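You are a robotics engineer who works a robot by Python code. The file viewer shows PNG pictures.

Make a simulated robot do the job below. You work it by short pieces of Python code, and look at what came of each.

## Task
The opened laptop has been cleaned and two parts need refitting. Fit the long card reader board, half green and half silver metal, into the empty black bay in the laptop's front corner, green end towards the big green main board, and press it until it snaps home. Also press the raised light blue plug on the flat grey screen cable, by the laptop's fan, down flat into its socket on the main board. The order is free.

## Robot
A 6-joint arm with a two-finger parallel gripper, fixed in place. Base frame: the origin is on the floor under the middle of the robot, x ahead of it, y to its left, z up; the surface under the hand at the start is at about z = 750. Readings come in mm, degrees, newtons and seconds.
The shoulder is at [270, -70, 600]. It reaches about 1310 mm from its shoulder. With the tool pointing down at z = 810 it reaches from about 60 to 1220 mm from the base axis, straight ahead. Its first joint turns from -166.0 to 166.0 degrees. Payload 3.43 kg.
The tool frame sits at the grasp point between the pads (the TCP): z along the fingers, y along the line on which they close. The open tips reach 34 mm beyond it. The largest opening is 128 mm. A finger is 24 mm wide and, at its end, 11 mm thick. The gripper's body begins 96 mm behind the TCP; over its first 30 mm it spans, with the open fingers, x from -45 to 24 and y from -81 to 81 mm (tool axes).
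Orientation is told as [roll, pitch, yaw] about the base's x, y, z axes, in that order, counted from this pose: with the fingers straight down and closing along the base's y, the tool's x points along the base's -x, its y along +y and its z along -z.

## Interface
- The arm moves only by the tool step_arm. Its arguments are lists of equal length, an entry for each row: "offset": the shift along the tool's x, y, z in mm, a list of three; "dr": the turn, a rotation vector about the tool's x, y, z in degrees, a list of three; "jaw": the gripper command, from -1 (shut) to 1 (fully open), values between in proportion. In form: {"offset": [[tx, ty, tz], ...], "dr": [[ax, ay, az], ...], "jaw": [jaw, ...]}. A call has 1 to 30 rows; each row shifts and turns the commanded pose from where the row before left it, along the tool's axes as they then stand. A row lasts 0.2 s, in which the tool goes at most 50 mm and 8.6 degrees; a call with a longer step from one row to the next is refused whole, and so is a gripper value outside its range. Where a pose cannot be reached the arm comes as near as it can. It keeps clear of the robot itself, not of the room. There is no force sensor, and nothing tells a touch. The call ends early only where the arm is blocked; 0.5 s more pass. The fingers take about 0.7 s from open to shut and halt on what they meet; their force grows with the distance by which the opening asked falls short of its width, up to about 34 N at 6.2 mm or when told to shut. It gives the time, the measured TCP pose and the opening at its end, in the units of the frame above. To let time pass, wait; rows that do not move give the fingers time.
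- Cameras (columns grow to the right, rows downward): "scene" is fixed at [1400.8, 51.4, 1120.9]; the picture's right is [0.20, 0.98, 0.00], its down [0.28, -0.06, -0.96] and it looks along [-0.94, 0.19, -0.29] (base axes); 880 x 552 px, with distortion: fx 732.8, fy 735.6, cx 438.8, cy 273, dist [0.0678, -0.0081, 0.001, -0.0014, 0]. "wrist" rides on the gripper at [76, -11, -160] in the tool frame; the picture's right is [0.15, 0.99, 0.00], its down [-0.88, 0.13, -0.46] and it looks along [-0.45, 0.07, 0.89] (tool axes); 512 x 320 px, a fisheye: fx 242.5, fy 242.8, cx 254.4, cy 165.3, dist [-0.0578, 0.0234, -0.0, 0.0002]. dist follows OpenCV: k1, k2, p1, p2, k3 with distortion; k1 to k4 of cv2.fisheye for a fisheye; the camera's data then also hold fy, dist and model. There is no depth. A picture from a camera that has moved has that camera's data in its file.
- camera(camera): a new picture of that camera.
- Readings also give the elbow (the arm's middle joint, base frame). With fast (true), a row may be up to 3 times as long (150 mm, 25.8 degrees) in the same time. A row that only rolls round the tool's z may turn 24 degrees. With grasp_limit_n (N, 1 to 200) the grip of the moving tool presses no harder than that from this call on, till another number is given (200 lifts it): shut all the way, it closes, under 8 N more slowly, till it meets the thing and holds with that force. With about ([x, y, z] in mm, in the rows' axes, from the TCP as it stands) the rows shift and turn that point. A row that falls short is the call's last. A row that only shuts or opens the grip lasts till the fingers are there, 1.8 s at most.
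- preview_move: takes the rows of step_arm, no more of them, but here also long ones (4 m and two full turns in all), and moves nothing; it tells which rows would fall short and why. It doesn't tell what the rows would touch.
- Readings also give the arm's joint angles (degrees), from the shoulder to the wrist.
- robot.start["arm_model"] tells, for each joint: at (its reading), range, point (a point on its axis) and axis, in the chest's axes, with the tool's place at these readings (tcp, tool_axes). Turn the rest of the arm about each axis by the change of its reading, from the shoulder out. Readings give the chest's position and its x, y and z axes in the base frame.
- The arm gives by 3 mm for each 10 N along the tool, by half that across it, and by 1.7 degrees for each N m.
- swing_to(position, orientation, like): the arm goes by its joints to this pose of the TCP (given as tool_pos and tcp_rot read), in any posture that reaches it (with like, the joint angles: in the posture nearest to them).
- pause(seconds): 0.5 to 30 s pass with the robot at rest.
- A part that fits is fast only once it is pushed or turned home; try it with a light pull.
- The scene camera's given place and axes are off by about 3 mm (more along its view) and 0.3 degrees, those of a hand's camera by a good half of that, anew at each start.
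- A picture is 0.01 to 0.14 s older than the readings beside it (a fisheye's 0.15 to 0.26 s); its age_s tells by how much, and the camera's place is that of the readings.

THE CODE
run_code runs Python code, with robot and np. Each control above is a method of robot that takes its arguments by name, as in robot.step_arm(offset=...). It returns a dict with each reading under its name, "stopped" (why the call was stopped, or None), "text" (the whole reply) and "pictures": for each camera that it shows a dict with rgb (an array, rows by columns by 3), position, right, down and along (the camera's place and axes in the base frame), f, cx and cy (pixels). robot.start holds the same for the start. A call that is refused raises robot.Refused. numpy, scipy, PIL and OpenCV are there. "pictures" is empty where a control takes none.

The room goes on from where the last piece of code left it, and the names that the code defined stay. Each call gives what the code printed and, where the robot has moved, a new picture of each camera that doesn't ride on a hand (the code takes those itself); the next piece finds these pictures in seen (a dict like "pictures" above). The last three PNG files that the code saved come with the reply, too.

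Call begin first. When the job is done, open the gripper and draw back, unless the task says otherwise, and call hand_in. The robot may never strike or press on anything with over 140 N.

Request:
begin()

```text
The code runs in /workdir/runs/start0.
clock: 0.0
tool_pos: [661.4, 198.8, 993.9]
tcp_rot: [0.0, 0.1, 0.0]
gripper_width: 128.2
joint angles: [-34.5, -5.5, 0.0, 92.1, 0.0, 93.3, 34.5]
elbow: [259.6, -75.9, 1175.1]
chest position: [271.3, 1.3, 599.0]
chest axes: [[1.0, 0.0, -0.0014], [0.0, 1.0, 0.0002], [0.0014, -0.0002, 1.0]]
at 0 s; pictures: scene
```

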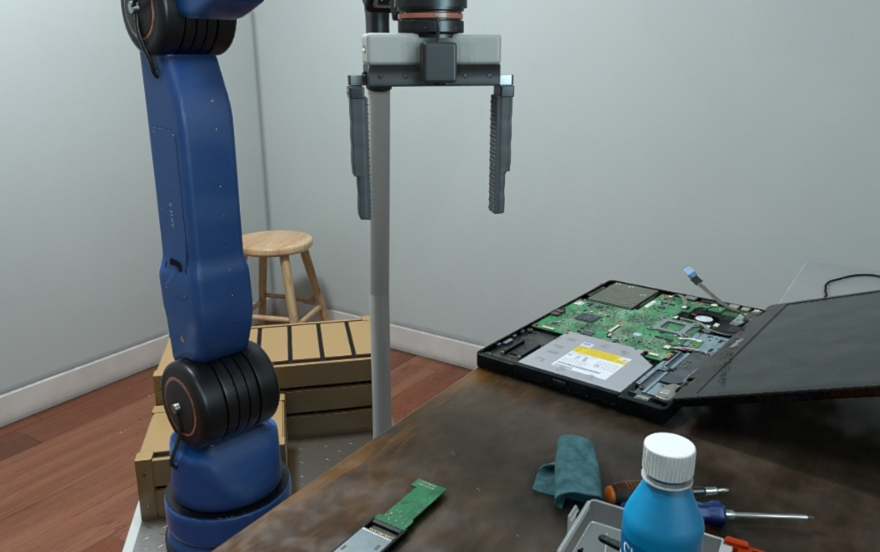

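```python
import numpy as np, cv2
from PIL import Image
print({k:v for k,v in robot.start.items() if k!='pictures'})
r=robot.camera(camera='wrist')
print(r['text'])
p=r['pictures']['wrist']
print({k:v for k,v in p.items() if k!='rgb'})
Image.fromarray(p['rgb']).resize((1024,640),Image.LANCZOS).save('w.png')
s=robot.start['pictures']['scene']
print({k:v for k,v in s.items() if k!='rgb'})
Image.fromarray(s['rgb'][230:552,300:880]).resize((1740,966),Image.LANCZOS).save('s.png')
```

```text
{'stopped': None, 'text': 'clock: 0.0\ntool_pos: [661.4, 198.8, 993.9]\ntcp_rot: [0.0, 0.1, 0.0]\ngripper_width: 128.2\njoint angles: [-34.5, -5.5, 0.0, 92.1, 0.0, 93.3, 34.5]\nelbow: [259.6, -75.9, 1175.1]\nchest position: [271.3, 1.3, 599.0]\nchest axes: [[1.0, 0.0, -0.0014], [0.0, 1.0, 0.0002], [0.0014, -0.0002, 1.0]]', 'clock': 0.0, 'tool_pos': [661.4, 198.8, 993.9], 'tcp_rot': [0.0, 0.1, 0.0], 'gripper_width': 128.2, 'joint angles': [-34.5, -5.5, 0.0, 92.1, 0.0, 93.3, 34.5], 'elbow': [259.6, -75.9, 1175.1], 'chest position': [271.3, 1.3, 599.0], 'chest axes': [[1.0, 0.0, -0.0014], [0.0, 1.0, 0.0002], [0.0014, -0.0002, 1.0]], 'arm_model': {'at': [-34.47, -5.47, 0.0, 92.13, -0.01, 93.31, 34.47], 'range': [[-164.0, 164.0], [-84.0, 118.0], [0.0, 0.0], [2.0, 147.0], [-164.0, 164.0], [-115.0, 115.0], [-172.0, 172.0]], 'point': [[-0.6, -69.9, -163.4], [-0.8, -69.9, 1.6], [-14.5, -79.1, 172.5], [-9.7, -75.3, 575.7], [116.5, 11.4, 629.7], [389.3, 198.7, 649.3], [389.5, 198.7, 579.3]], 'axis': [[0.0014, -0.0002, -1.0], [-0.566, 0.8244, -0.0009], [0.0, 0.0, 0.0], [-0.566, 0.8244, -0.0009], [0.8229, 0.565, 0.0591], [-0.566, 0.8244, -0.0012], [0.0018, -0.0002, -1.0]], 'slides': [False, False, False, False, False, False, False], 'tcp': [389.8, 198.7, 398.3], 'tool_axes': [[-1.0, 0.0, -0.0018], [0.0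, 1.0, -0.0002], [0.0018, -0.0002, -1.0]]}}
taken
{'position': array([ 586.6,  187.2, 1153.5]), 'right': array([-0.1456,  0.9893,  0.0017]), 'down': array([0.8807, 0.1288, 0.4558]), 'along': array([ 0.4508,  0.0678, -0.89  ]), 'f': 242.5, 'cx': 254.4, 'cy': 165.3, 'fy': 242.8, 'dist': array([-0.0578,  0.0234, -0.    ,  0.0002]), 'model': 'fisheye', 'age_s': 0.227}
{'position': array([1400.8,   51.4, 1120.9]), 'right': array([0.201 , 0.9796, 0.    ]), 'down': array([ 0.284 , -0.0583, -0.9571]), 'along': array([-0.9375,  0.1924, -0.2899]), 'f': 732.8, 'cx': 438.8, 'cy': 273.0, 'fy': 735.6, 'dist': array([ 0.0678, -0.0081,  0.001 , -0.0014,  0.    ]), 'model': 'radial', 'age_s': 0.033}
at 0 s; pictures: w.png, s.png
```

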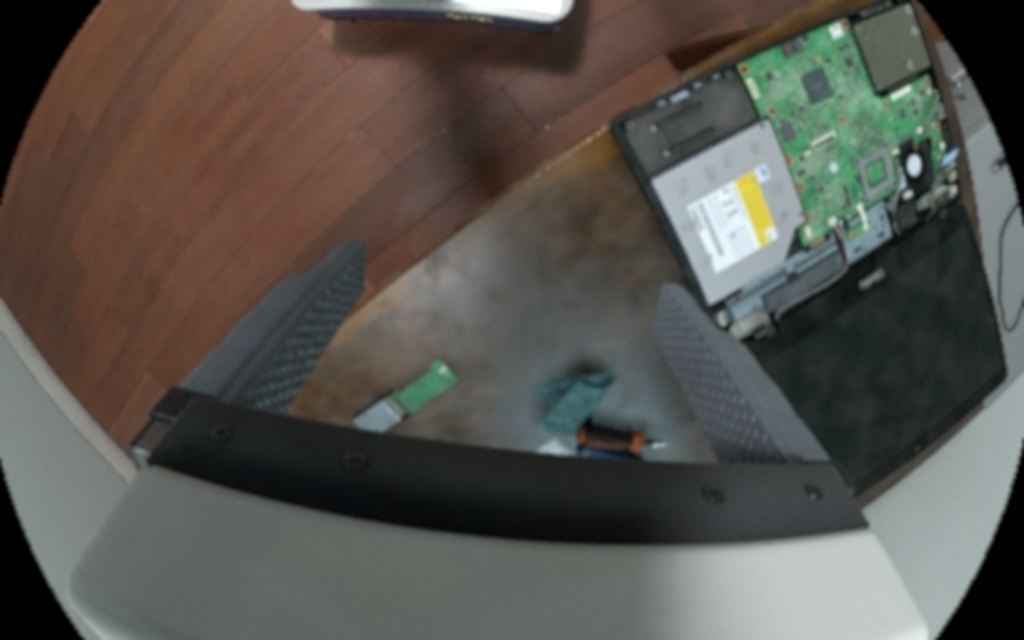

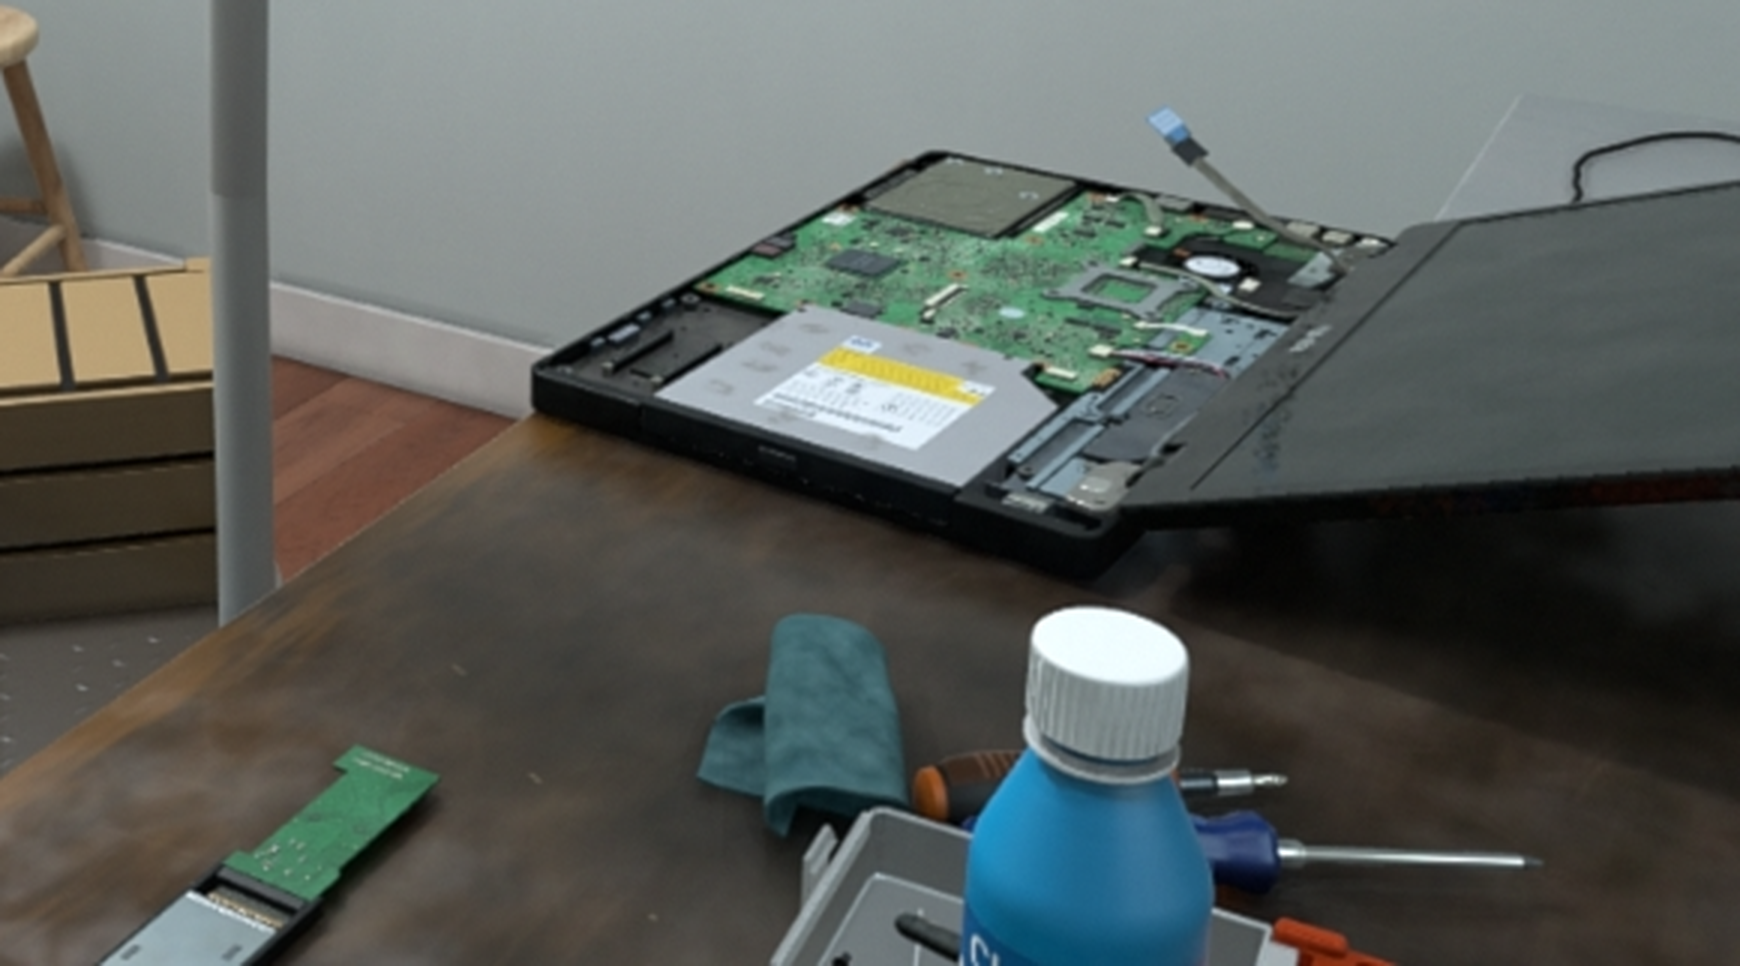

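```python
from scipy.spatial.transform import Rotation as Rot
R0=np.diag([-1.,1,-1])
def Rof(rpy): return Rot.from_euler('xyz',rpy,degrees=True).as_matrix()@R0
def rpyof(R): return Rot.from_matrix(R@R0.T).as_euler('xyz',degrees=True)
def Kof(p): return np.array([[p['f'],0,p['cx']],[0,p['fy'],p['cy']],[0,0,1.]])
def Rc(p):
    M=np.array([p['right'],p['down'],p['along']],float)
    U,_,Vt=np.linalg.svd(M); return U@Vt
def proj(p,X):
    X=np.atleast_2d(np.array(X,float)); c=(X-p['position'])@Rc(p).T
    if p['model']=='fisheye':
        r=np.hypot(c[:,0],c[:,1]); th=np.arctan2(r,c[:,2]); k=p['dist']
        td=th*(1+k[0]*th**2+k[1]*th**4+k[2]*th**6+k[3]*th**8); s=td/np.maximum(r,1e-9)
        return np.c_[p['f']*c[:,0]*s+p['cx'],p['fy']*c[:,1]*s+p['cy']]
    return cv2.projectPoints(c.reshape(-1,1,3),np.zeros(3),np.zeros(3),Kof(p),np.array(p['dist'],float))[0].reshape(-1,2)
def ray(p,uv):
    uv=np.array(uv,float).reshape(-1,1,2)
    if p['model']=='fisheye': n=cv2.fisheye.undistortPoints(uv,Kof(p),np.array(p['dist'],float)).reshape(-1,2)
    else: n=cv2.undistortPoints(uv,Kof(p),np.array(p['dist'],float)).reshape(-1,2)
    d=np.c_[n,np.ones(len(n))]@Rc(p); return d/np.linalg.norm(d,axis=1,keepdims=True)
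def onz(p,uv,z):
    d=ray(p,uv); t=(z-p['position'][2])/d[:,2]; return p['position']+d*t[:,None]
def tri(obs):
    A=np.zeros((3,3));b=np.zeros(3)
    for p,uv in obs:
        d=ray(p,uv)[0]; M=np.eye(3)-np.outer(d,d); A+=M; b+=M@p['position']
    X=np.linalg.solve(A,b)
    return X,[np.round(proj(p,X)[0]-uv,1) for p,uv in obs]
np.set_printoptions(precision=1,suppress=True)
S0=s; W0=p
print('bay corner',tri([(S0,(300+535/3,230+368/3)),(W0,(612/2,123/2))]))
print('plug',tri([(S0,(300+1165/3,230+122/3)),(W0,(950/2,156/2))]))
print('board end',tri([(S0,(300+437/3,230+777/3)),(W0,(458/2,378/2))]))
print('fan',tri([(S0,(300+1213/3,230+266/3)),(W0,(914/2,165/2))]))
print('dvd corner',tri([(S0,(300+800/3,230+305/3)),(W0,(768/2,120/2))]))
print('dvd corner2',tri([(S0,(300+655/3,230+398/3)),(W0,(652/2,180/2))]))
```

```text
bay corner (array([587.3, 269.9, 763.9]), [array([ 1.2, -0.3]), array([-0.9, -0.4])])
plug (array([506.8, 592.4, 829.2]), [array([ 2. , -2.1]), array([-1.6, -1. ])])
board end (array([848.5, 173.4, 752.2]), [array([ 2.8, -0.3]), array([-1.2, -0.4])])
fan (array([523.8, 613.8, 762.5]), [array([ 1.9, -1.7]), array([-1.3, -0.8])])
dvd corner (array([546.3, 403.8, 767.4]), [array([ 3.2, -1.7]), array([-2.4, -1.2])])
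dvd corner2 (array([627. , 310.5, 764.9]), [array([ 2.6, -0.8]), array([-1.8, -0.8])])
at 0 s; pictures: none, as the robot has not moved
```

```python
CMD={'p':np.array(robot.start['tool_pos'],float),'R':Rof(robot.start['tcp_rot']),'jaw':1.0}
LAST={'r':robot.start}
def jawof(w): return float(np.clip(w/64.-1,-1,1))
def plan(pos,R,step=30,astep=6,jaw=None,p0=None,Ra=None):
    p0=CMD['p'] if p0 is None else p0; Ra=CMD['R'] if Ra is None else Ra
    rv=Rot.from_matrix(Ra.T@R).as_rotvec()
    n=int(max(1,np.ceil(np.linalg.norm(pos-p0)/step),np.ceil(np.degrees(np.linalg.norm(rv))/astep)))
    off=[];dr=[]
    for i in range(n):
        Ri=Ra@Rot.from_rotvec(rv*i/n).as_matrix()
        off.append((Ri.T@(pos-p0)/n).tolist()); dr.append(np.degrees(rv/n).tolist())
    return off,dr
def rep(r):
    LAST['r']=r
    print('t',r['clock'],'pos',r['tool_pos'],'rot',r['tcp_rot'],'w',r['gripper_width'],'err',np.round(np.array(r['tool_pos'])-CMD['p'],1),'stop',r['stopped'])
def go(pos=None,rpy=None,R=None,w=None,step=30,astep=6,quiet=False,**kw):
    pos=CMD['p'].copy() if pos is None else np.array(pos,float)
    if R is None: R=CMD['R'] if rpy is None else Rof(rpy)
    if w is not None: CMD['jaw']=jawof(w)
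    off,dr=plan(pos,R,step,astep)
    for i in range(0,len(off),30):
        r=robot.step_arm(offset=off[i:i+30],dr=dr[i:i+30],jaw=[CMD['jaw']]*len(off[i:i+30]),**kw)
        if r['stopped']:
            print('STOPPED',r['text']); CMD['p']=np.array(r['tool_pos'],float); CMD['R']=Rof(r['tcp_rot']); LAST['r']=r; return r
    CMD['p']=pos; CMD['R']=R
    LAST['r']=r
    if not quiet: rep(r)
    return r
SH={}
def shot(name=None,cam='wrist',wait=0.5):
    if wait: robot.pause(seconds=wait)
    r=robot.camera(camera=cam); p=dict(r['pictures'][cam])
    for k in('tool_pos','tcp_rot','gripper_width'):
        p[k]=r.get(k,LAST['r'][k])
    if name: SH[name]=p
    return p
def crop(p,box=None,sc=3,fn='w.png',gam=1.0):
    im=p['rgb']
    if box is not None: im=im[box[1]:box[3],box[0]:box[2]]
    im=(255*(im/255.)**gam).astype(np.uint8)
    im=cv2.resize(im,None,fx=sc,fy=sc,interpolation=cv2.INTER_CUBIC)
    if fn: Image.fromarray(im).save(fn)
    return im
r=go([600,290,900],[0,0,-49])
r=go([590,300,830])
print(r['text'])
p=shot('bay1'); crop(p); print({k:v for k,v in p.items() if k!='rgb'})
```

```text
t 2.9 pos [600.0, 289.8, 899.9] rot [0.0, -0.3, -48.8] w 128.2 err [ 0.  -0.2 -0.1] stop None
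t 4.0 pos [589.2, 298.3, 832.1] rot [-0.1, -0.3, -48.8] w 128.2 err [-0.8 -1.7  2.1] stop None
clock: 4.0
tool_pos: [589.2, 298.3, 832.1]
tcp_rot: [-0.1, -0.3, -48.8]
gripper_width: 128.2
joint angles: [-49.5, -3.8, 0.0, 109.4, -0.4, 74.5, 98.5]
elbow: [273.8, -66.3, 1174.4]
joints allow a turn about the tool's z of: [70.0, -270.0]
chest position: [271.3, 1.4, 599.0]
chest axes: [[1.0, -0.0001, -0.0013], [0.0001, 1.0, 0.0], [0.0013, 0.0, 1.0]]
{'position': array([530.7, 350.9, 991.5]), 'right': array([ 0.6,  0.8, -0. ]), 'down': array([ 0.7, -0.6,  0.5]), 'along': array([ 0.3, -0.3, -0.9]), 'f': 242.5, 'cx': 254.4, 'cy': 165.3, 'fy': 242.8, 'dist': array([-0.1,  0. , -0. ,  0. ]), 'model': 'fisheye', 'age_s': 0.214, 'tool_pos': [589.2, 298.3, 832.1], 'tcp_rot': [-0.1, -0.3, -48.8], 'gripper_width': 128.2}
at 4 s; pictures: scene, w.png
```

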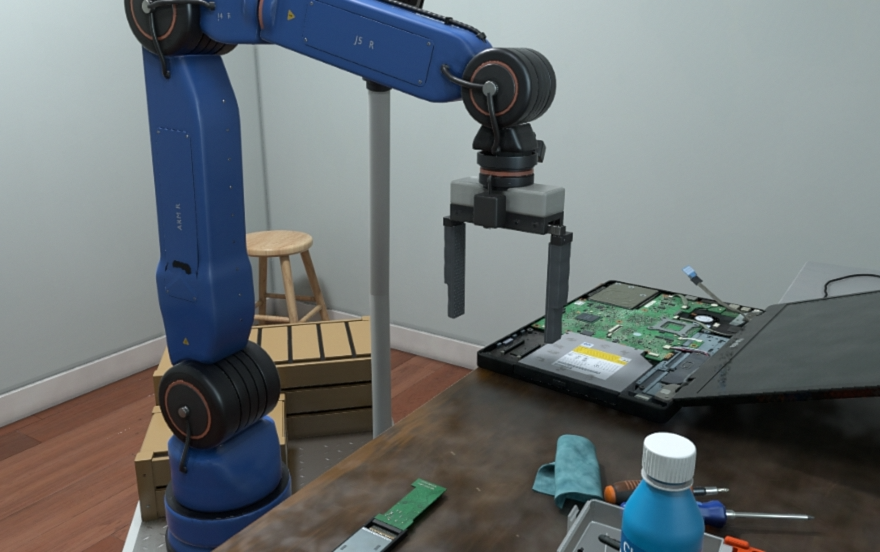

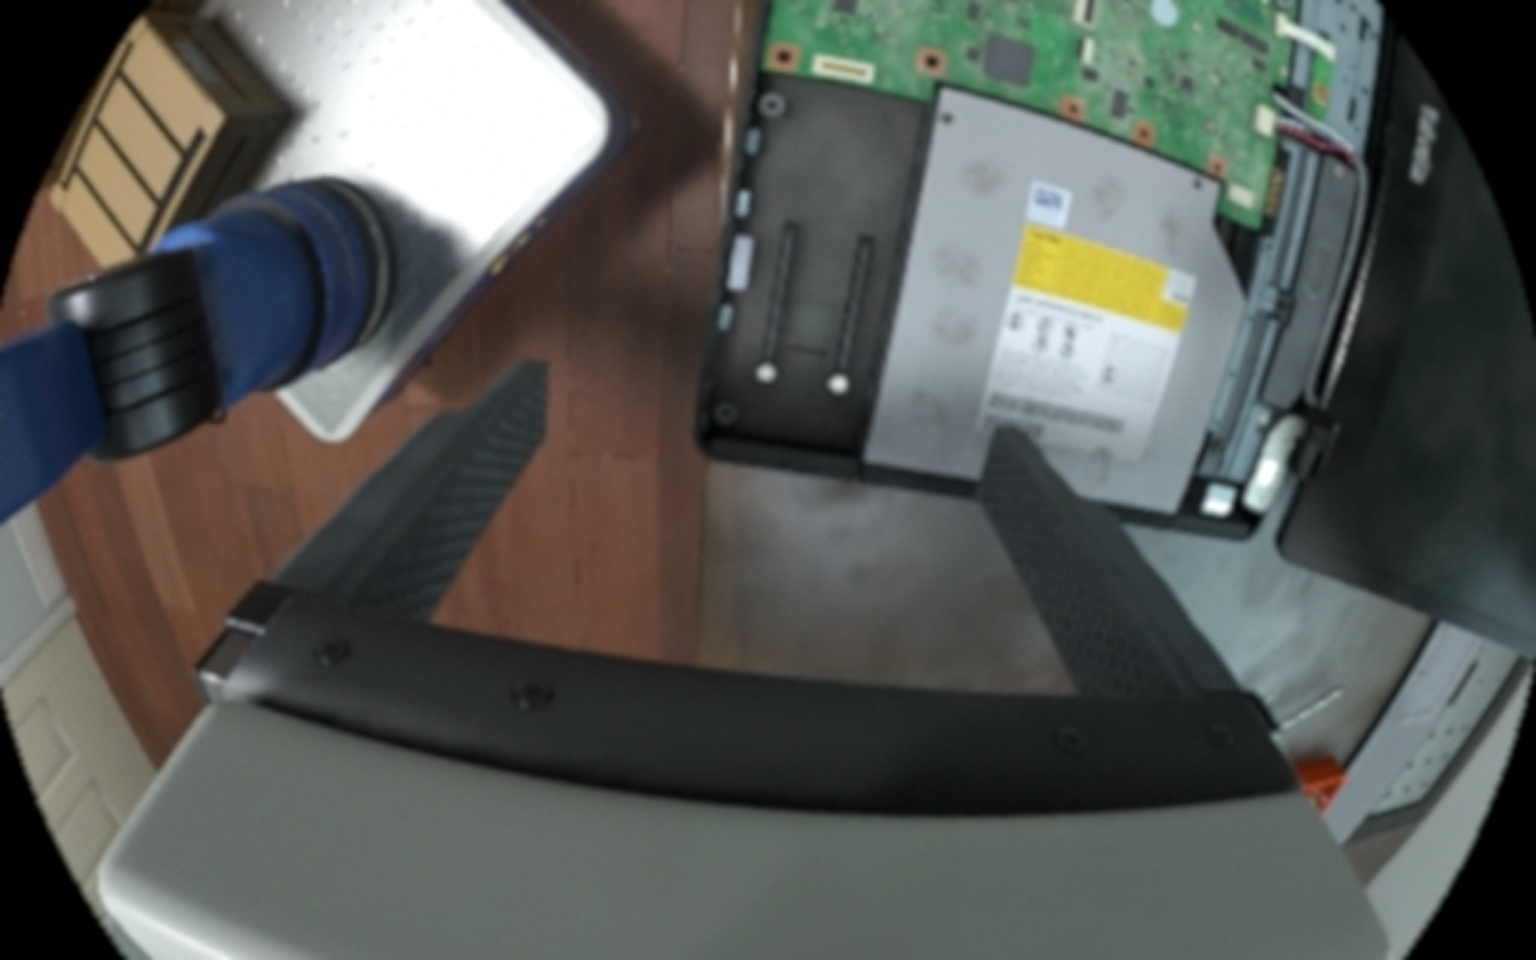

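```python
np.set_printoptions(precision=2,suppress=True)
def ortho(p,c,ang,z,size=(160,100),sc=8,gam=0.7):
    # picture x along angle ang, picture up = ang+90
    a=np.radians(ang); u=np.array([np.cos(a),np.sin(a),0]); v=np.array([-np.sin(a),np.cos(a),0])
    W,H=int(size[0]*sc),int(size[1]*sc)
    xs=(np.arange(W)-W/2)/sc; ys=-(np.arange(H)-H/2)/sc
    X=np.array([c[0],c[1],z])+xs[None,:,None]*u+ys[:,None,None]*v
    uv=proj(p,X.reshape(-1,3)).reshape(H,W,2).astype(np.float32)
    im=cv2.remap(p['rgb'],uv[...,0],uv[...,1],cv2.INTER_CUBIC)
    return (255*(im/255.)**gam).astype(np.uint8)
def grid(im,sc,stp=10,col=(255,255,0),lines=False):
    im=im.copy(); H,W=im.shape[:2]
    for k in range(-30,31):
        x=int(W/2+k*stp*sc); y=int(H/2-k*stp*sc)
        if 0<=x<W:
            cv2.line(im,(x,0),(x,H if lines else 10),col,1); cv2.putText(im,str(k*stp),(x+2,22),0,0.4,col,1)
        if 0<=y<H:
            cv2.line(im,(0,y),(W if lines else 10,y),col,1); cv2.putText(im,str(k*stp),(12,y+4),0,0.4,col,1)
    return im
def save(im,fn): Image.fromarray(im).save(fn)
go([600,280,815]); shot('bay2')
go([560,320,815]); shot('bay3')
go([550,290,830],[0,0,0]); shot('bay4')
go([560,310,830],[0,0,41]); shot('bay5')
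go([560,310,830],[0,0,90]); shot('bay6')
go([555,320,815],[0,0,131]); shot('bay7')
go([535,345,815],[0,0,131]); shot('bay8')
ims=[grid(ortho(SH[k],(560,335),131,758,(160,100),5),5) for k in['bay2','bay3','bay5','bay6','bay7','bay8']]
save(np.vstack([np.hstack(ims[0:2]),np.hstack(ims[2:4]),np.hstack(ims[4:6])]),'o.png')
crop(SH['bay8'],fn='w.png',gam=0.7)
crop(SH['bay5'],fn='w2.png',gam=0.7);
```

```text
t 5.1 pos [600.3, 280.6, 819.0] rot [-0.1, 0.0, -49.0] w 128.2 err [0.3 0.6 4. ] stop None
t 6.4 pos [560.0, 321.9, 817.7] rot [-0.2, -0.2, -49.0] w 128.2 err [0.  1.9 2.7] stop None
t 9.1 pos [549.8, 289.4, 832.3] rot [-0.1, 0.1, 0.0] w 128.2 err [-0.2 -0.6  2.3] stop None
t 11.3 pos [560.6, 309.2, 835.1] rot [-0.2, 0.1, 41.0] w 128.2 err [ 0.6 -0.8  5.1] stop None
t 13.9 pos [559.2, 310.9, 833.4] rot [0.0, 0.1, 90.0] w 128.2 err [-0.8  0.9  3.4] stop None
t 16.1 pos [555.1, 318.1, 818.8] rot [-0.1, 0.1, 130.9] w 128.2 err [ 0.1 -1.9  3.8] stop None
t 17.4 pos [535.8, 344.4, 818.0] rot [-0.1, 0.2, 130.8] w 128.2 err [ 0.8 -0.6  3. ] stop None
at 18 s; pictures: scene, o.png, w.png, w2.png
```

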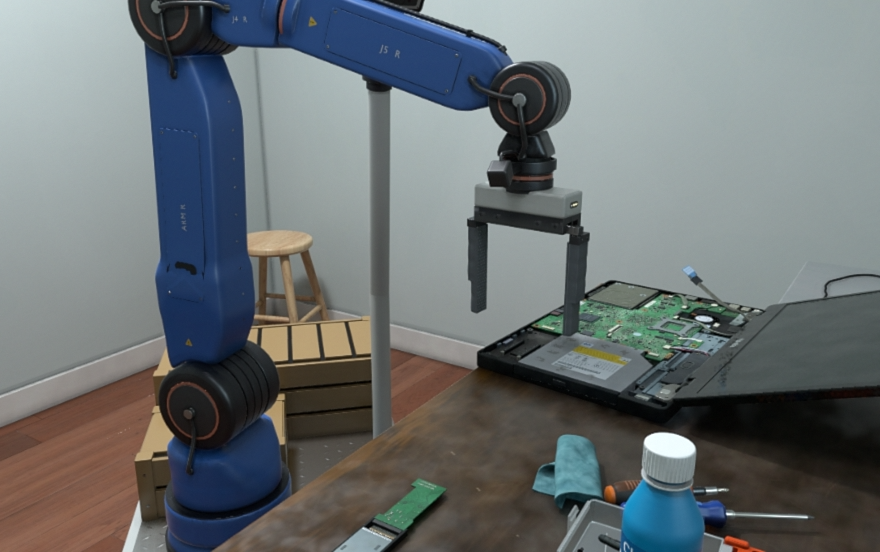

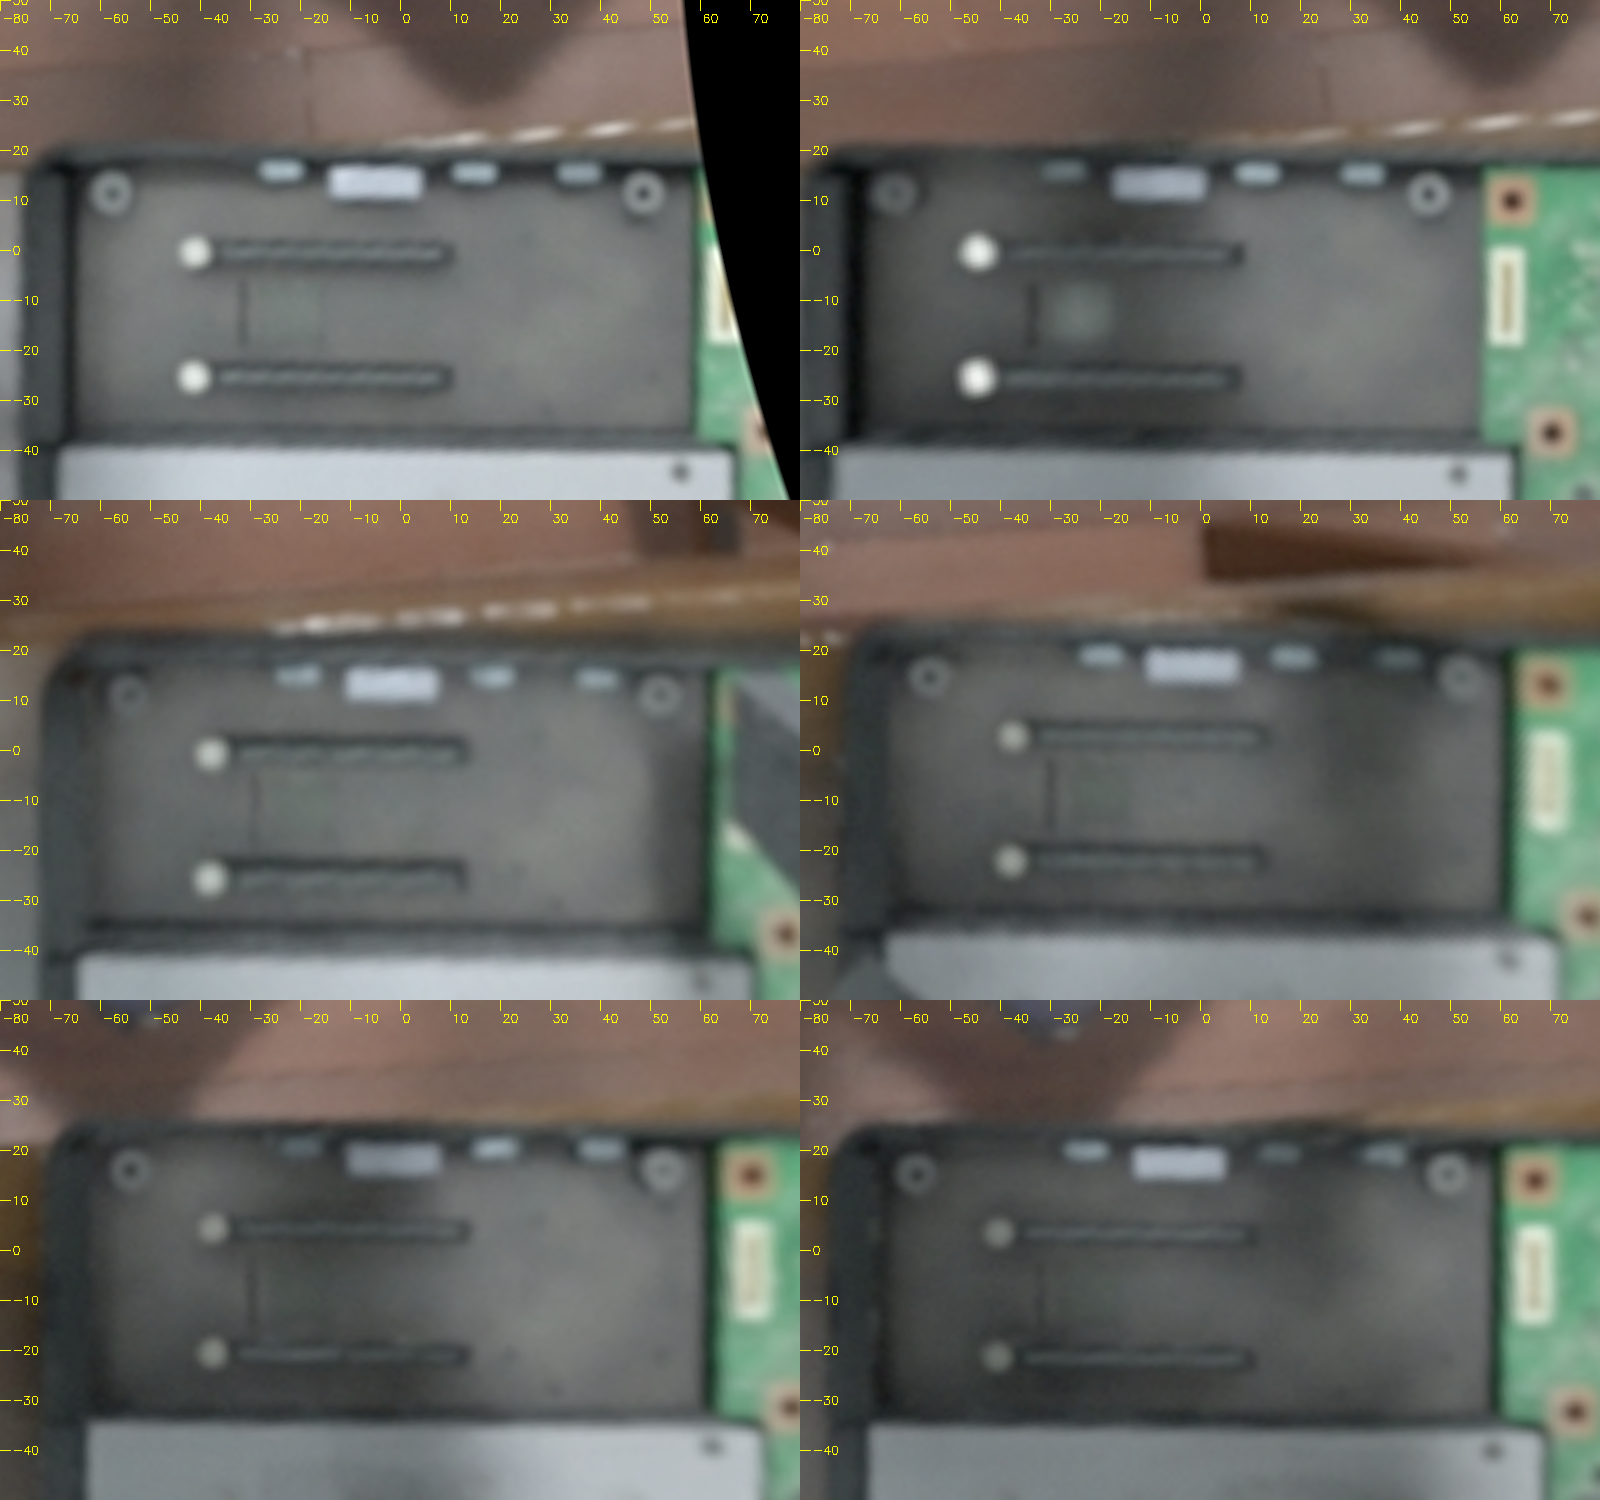

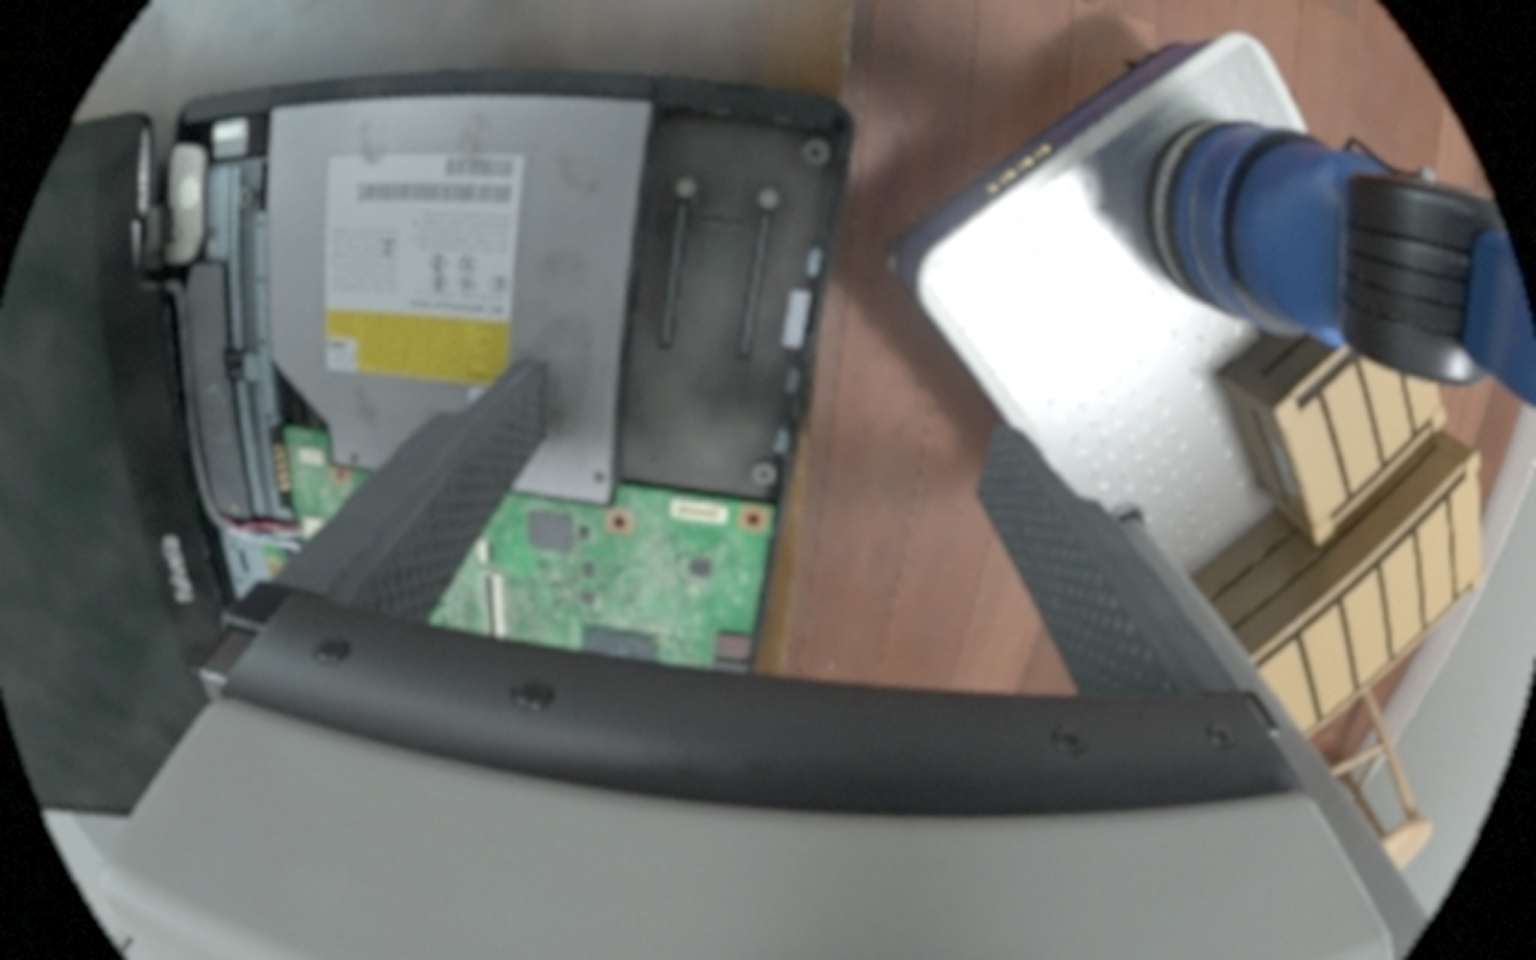

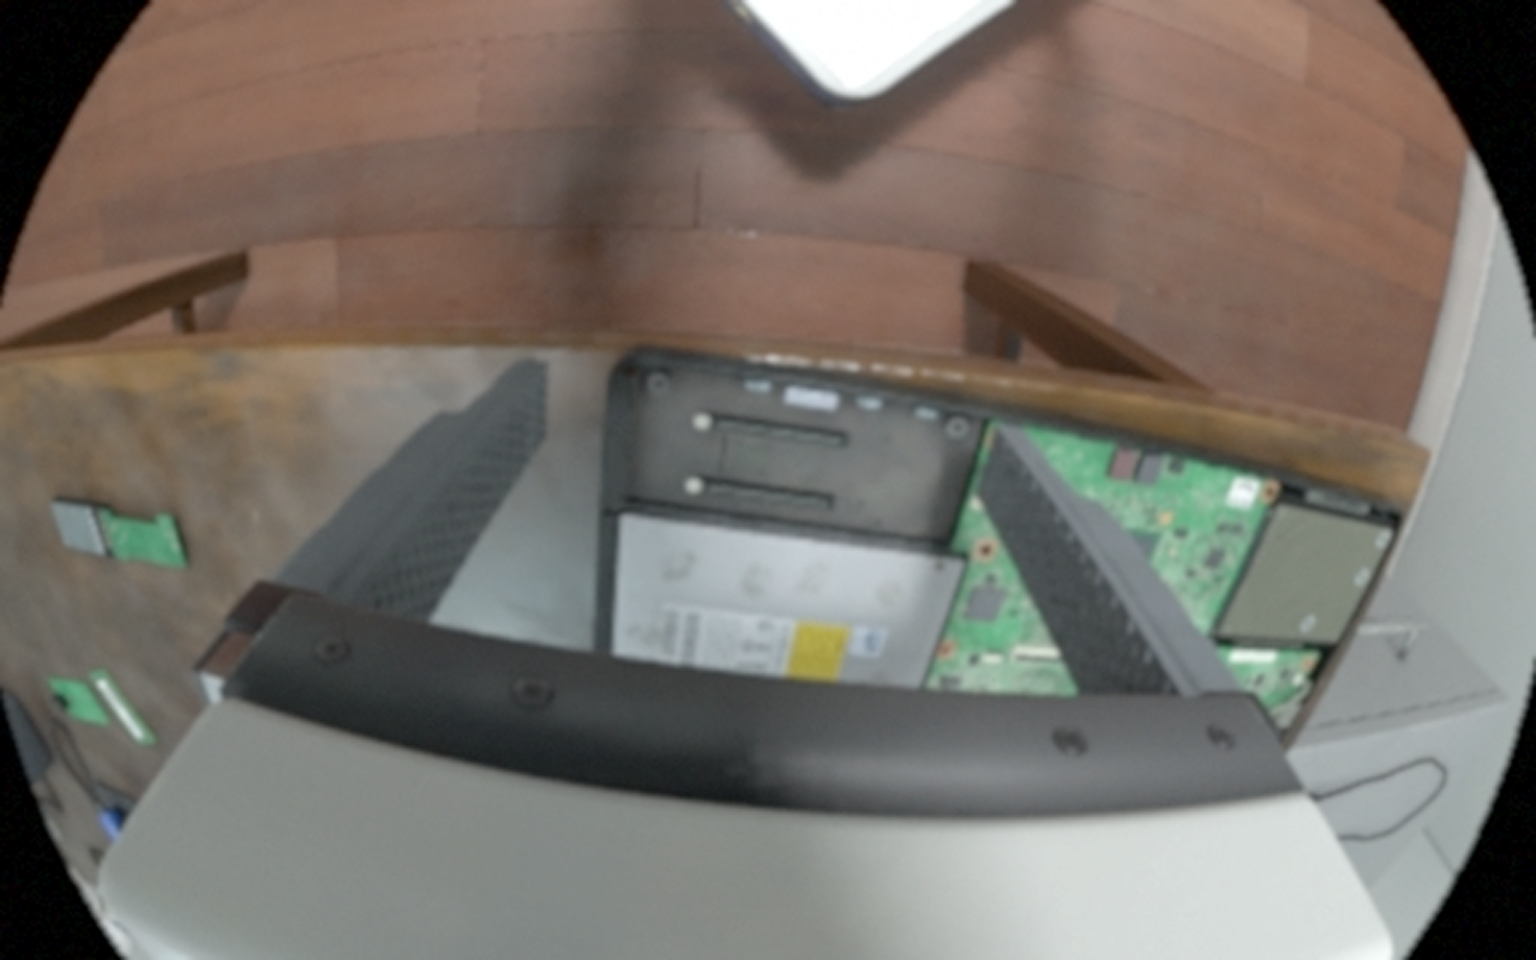

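```python
for k,p in SH.items():
    R=Rof(p['tcp_rot']); print(k,p['tool_pos'],p['tcp_rot'],R.T@(p['position']-np.array(p['tool_pos'])),(R.T@p['along']*100))
r=robot.pause(seconds=1); rep(r)
go([600,290,900],[0,0,131])
go([850,150,900],[0,0,145]); p=shot('b0'); crop(p,fn='w.png',gam=0.8)
rep(robot.pause(seconds=1))
```

```text
bay1 [589.2, 298.3, 832.1] [-0.1, -0.3, -48.8] [  77.27   -9.65 -159.79] [-45.09   6.62  89.02]
bay2 [600.3, 280.6, 819.0] [-0.1, 0.0, -49.0] [  77.5   -11.08 -157.98] [-45.17   6.77  88.97]
bay3 [560.0, 321.9, 817.7] [-0.2, -0.2, -49.0] [  75.37  -12.46 -160.52] [-44.98   6.84  89.04]
bay4 [549.8, 289.4, 832.3] [-0.1, 0.1, 0.0] [  74.68  -10.68 -160.55] [-45.17   6.53  88.98]
bay5 [560.6, 309.2, 835.1] [-0.2, 0.1, 41.0] [  75.63   -9.65 -158.14] [-45.01   6.74  89.04]
bay6 [559.2, 310.9, 833.4] [0.0, 0.1, 90.0] [  76.68  -10.8  -159.67] [-45.     6.61  89.06]
bay7 [555.1, 318.1, 818.8] [-0.1, 0.1, 130.9] [  74.51  -12.05 -158.95] [-45.24   6.95  88.9 ]
bay8 [535.8, 344.4, 818.0] [-0.1, 0.2, 130.8] [  76.41  -11.95 -158.81] [-45.36   6.79  88.86]
t 18.9 pos [536.0, 344.2, 818.0] rot [-0.1, 0.0, 130.8] w 128.2 err [ 1.  -0.8  3. ] stop None
t 20.4 pos [599.6, 289.0, 902.5] rot [0.0, -0.1, 130.9] w 128.2 err [-0.4 -1.   2.5] stop None
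t 22.8 pos [850.3, 151.3, 905.3] rot [0.1, 0.1, 144.8] w 128.2 err [0.3 1.3 5.3] stop None
t 24.3 pos [849.9, 151.5, 905.2] rot [0.2, 0.3, 144.8] w 128.2 err [-0.1  1.5  5.2] stop None
at 24 s; pictures: scene, w.png
```

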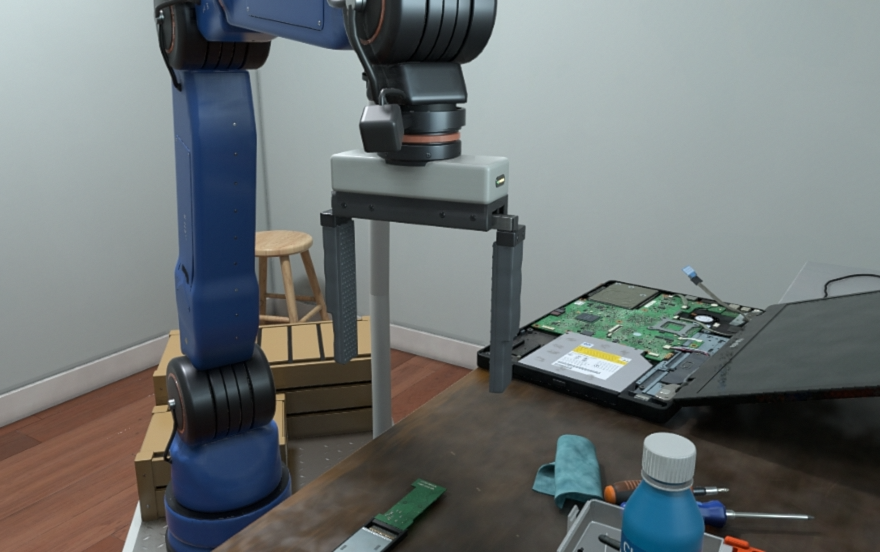

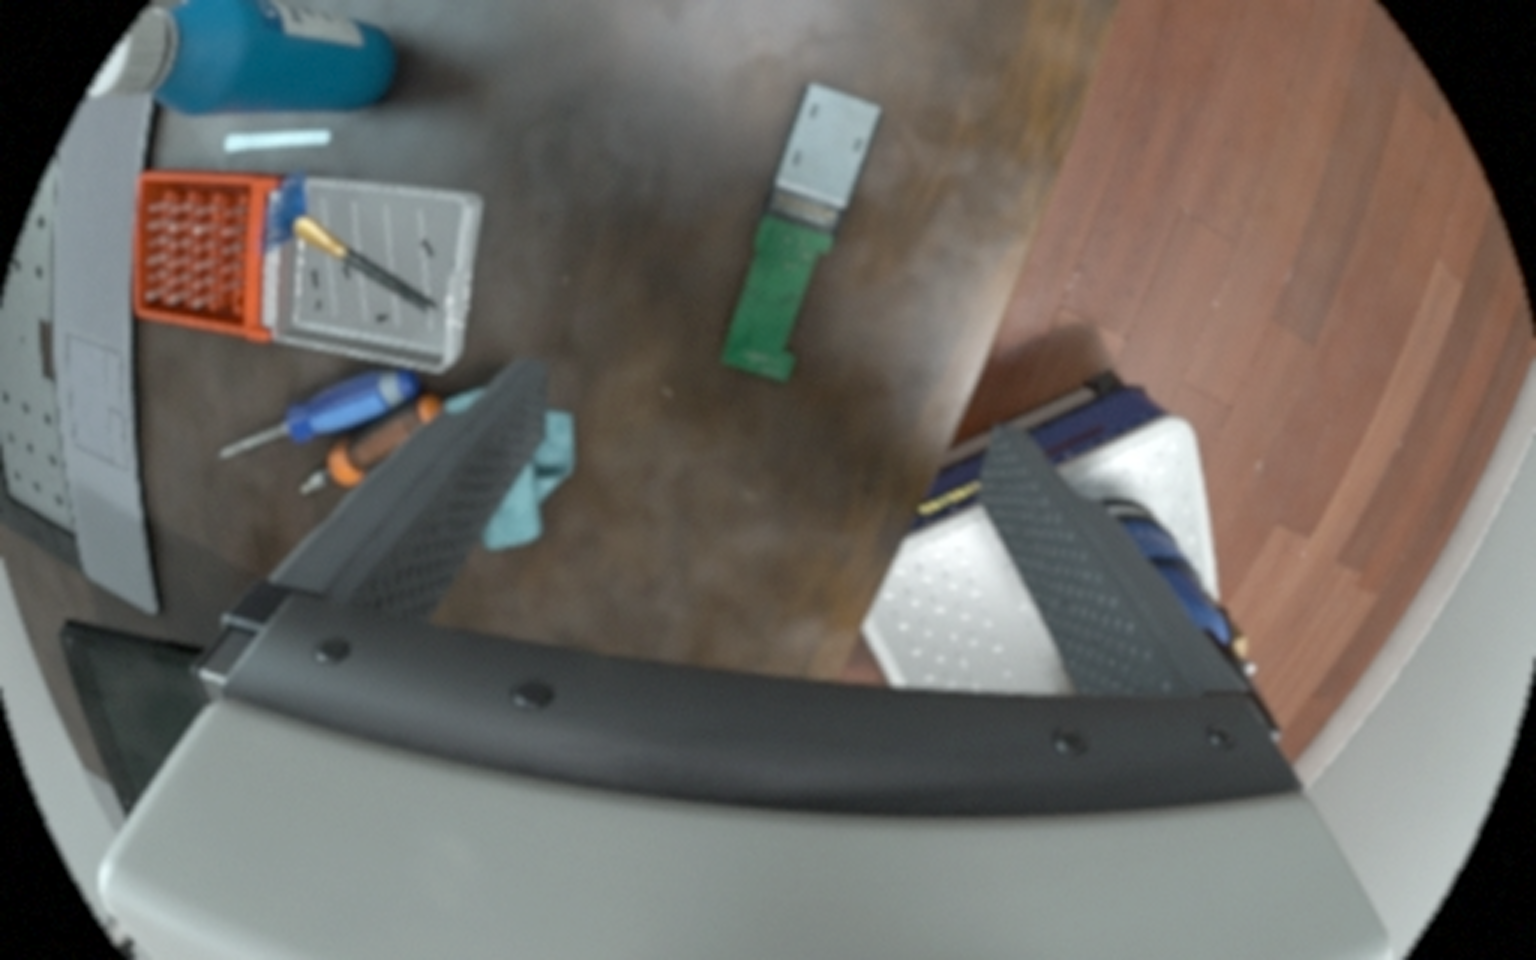

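```python
CMD['p']=CMD['p']+[0,-0.2,3.1]
cm={'bay1':([590,300,830],-49),'bay2':([600,280,815],-49),'bay3':([560,320,815],-49),'bay4':([550,290,830],0),'bay5':([560,310,830],41),'bay6':([560,310,830],90),'bay7':([555,320,815],131),'bay8':([535,345,815],131),'b0':([850,150,900],145)}
for k,(pp,yw) in cm.items():
    SH[k]['cp']=np.array(pp)+[0,-0.2,3.1]; SH[k]['cR']=Rof([0,0,yw])
def shot(name=None,cam='wrist',wait=0.5):
    r0=robot.pause(seconds=wait)
    r=robot.camera(camera=cam); p=dict(r['pictures'][cam])
    for k in('tool_pos','tcp_rot','gripper_width','joint angles'): p[k]=r0[k]
    p['cp']=CMD['p'].copy(); p['cR']=CMD['R'].copy()
    if name: SH[name]=p
    return p
print(onz(SH['b0'],np.array([[812,82],[882,103],[723,360],[786,381]])/3,753))
go([875,135,805],[0,0,139]); shot('b1')
go([900,115,800],[0,0,139]); shot('b2')
go([885,130,820],[0,0,90]); shot('b3')
go([885,130,820],[0,0,49]); shot('b4')
go([885,130,820],[0,0,0]); shot('b5')
go([895,120,800],[0,0,-41]); shot('b6')
go([920,100,800],[0,0,-41]); shot('b7')
ims=[grid(ortho(SH[k],(885,130),139,753,(160,70),5),5) for k in['b1','b2','b3','b4','b6','b7']]
save(np.vstack([np.hstack(ims[0:2]),np.hstack(ims[2:4]),np.hstack(ims[4:6])]),'o.png')
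crop(SH['b7'],fn='w.png',gam=0.8);
```

```text
[[938.89  83.46 753.  ]
 [918.4   60.75 753.  ]
 [844.84 173.64 753.  ]
 [823.29 153.02 753.  ]]
t 25.5 pos [872.7, 135.1, 803.6] rot [-0.1, -0.2, 138.9] w 128.2 err [-2.3  0.1 -1.4] stop None
t 26.7 pos [899.0, 114.4, 800.7] rot [0.0, -0.3, 139.0] w 128.2 err [-1.  -0.6  0.7] stop None
t 29.4 pos [885.3, 129.7, 820.1] rot [-0.1, 0.1, 90.1] w 128.2 err [ 0.3 -0.3  0.1] stop None
t 31.7 pos [885.9, 128.2, 820.4] rot [0.1, 0.1, 48.8] w 128.2 err [ 0.9 -1.8  0.4] stop None
t 34.4 pos [884.3, 130.0, 819.8] rot [-0.3, -0.3, 0.1] w 128.2 err [-0.7  0.  -0.2] stop None
t 36.8 pos [897.1, 120.0, 798.8] rot [0.1, 0.0, -41.0] w 128.2 err [ 2.1  0.  -1.2] stop None
t 38.1 pos [921.1, 100.1, 798.1] rot [0.0, 0.1, -40.7] w 128.2 err [ 1.1  0.1 -1.9] stop None
at 39 s; pictures: scene, o.png, w.png
```

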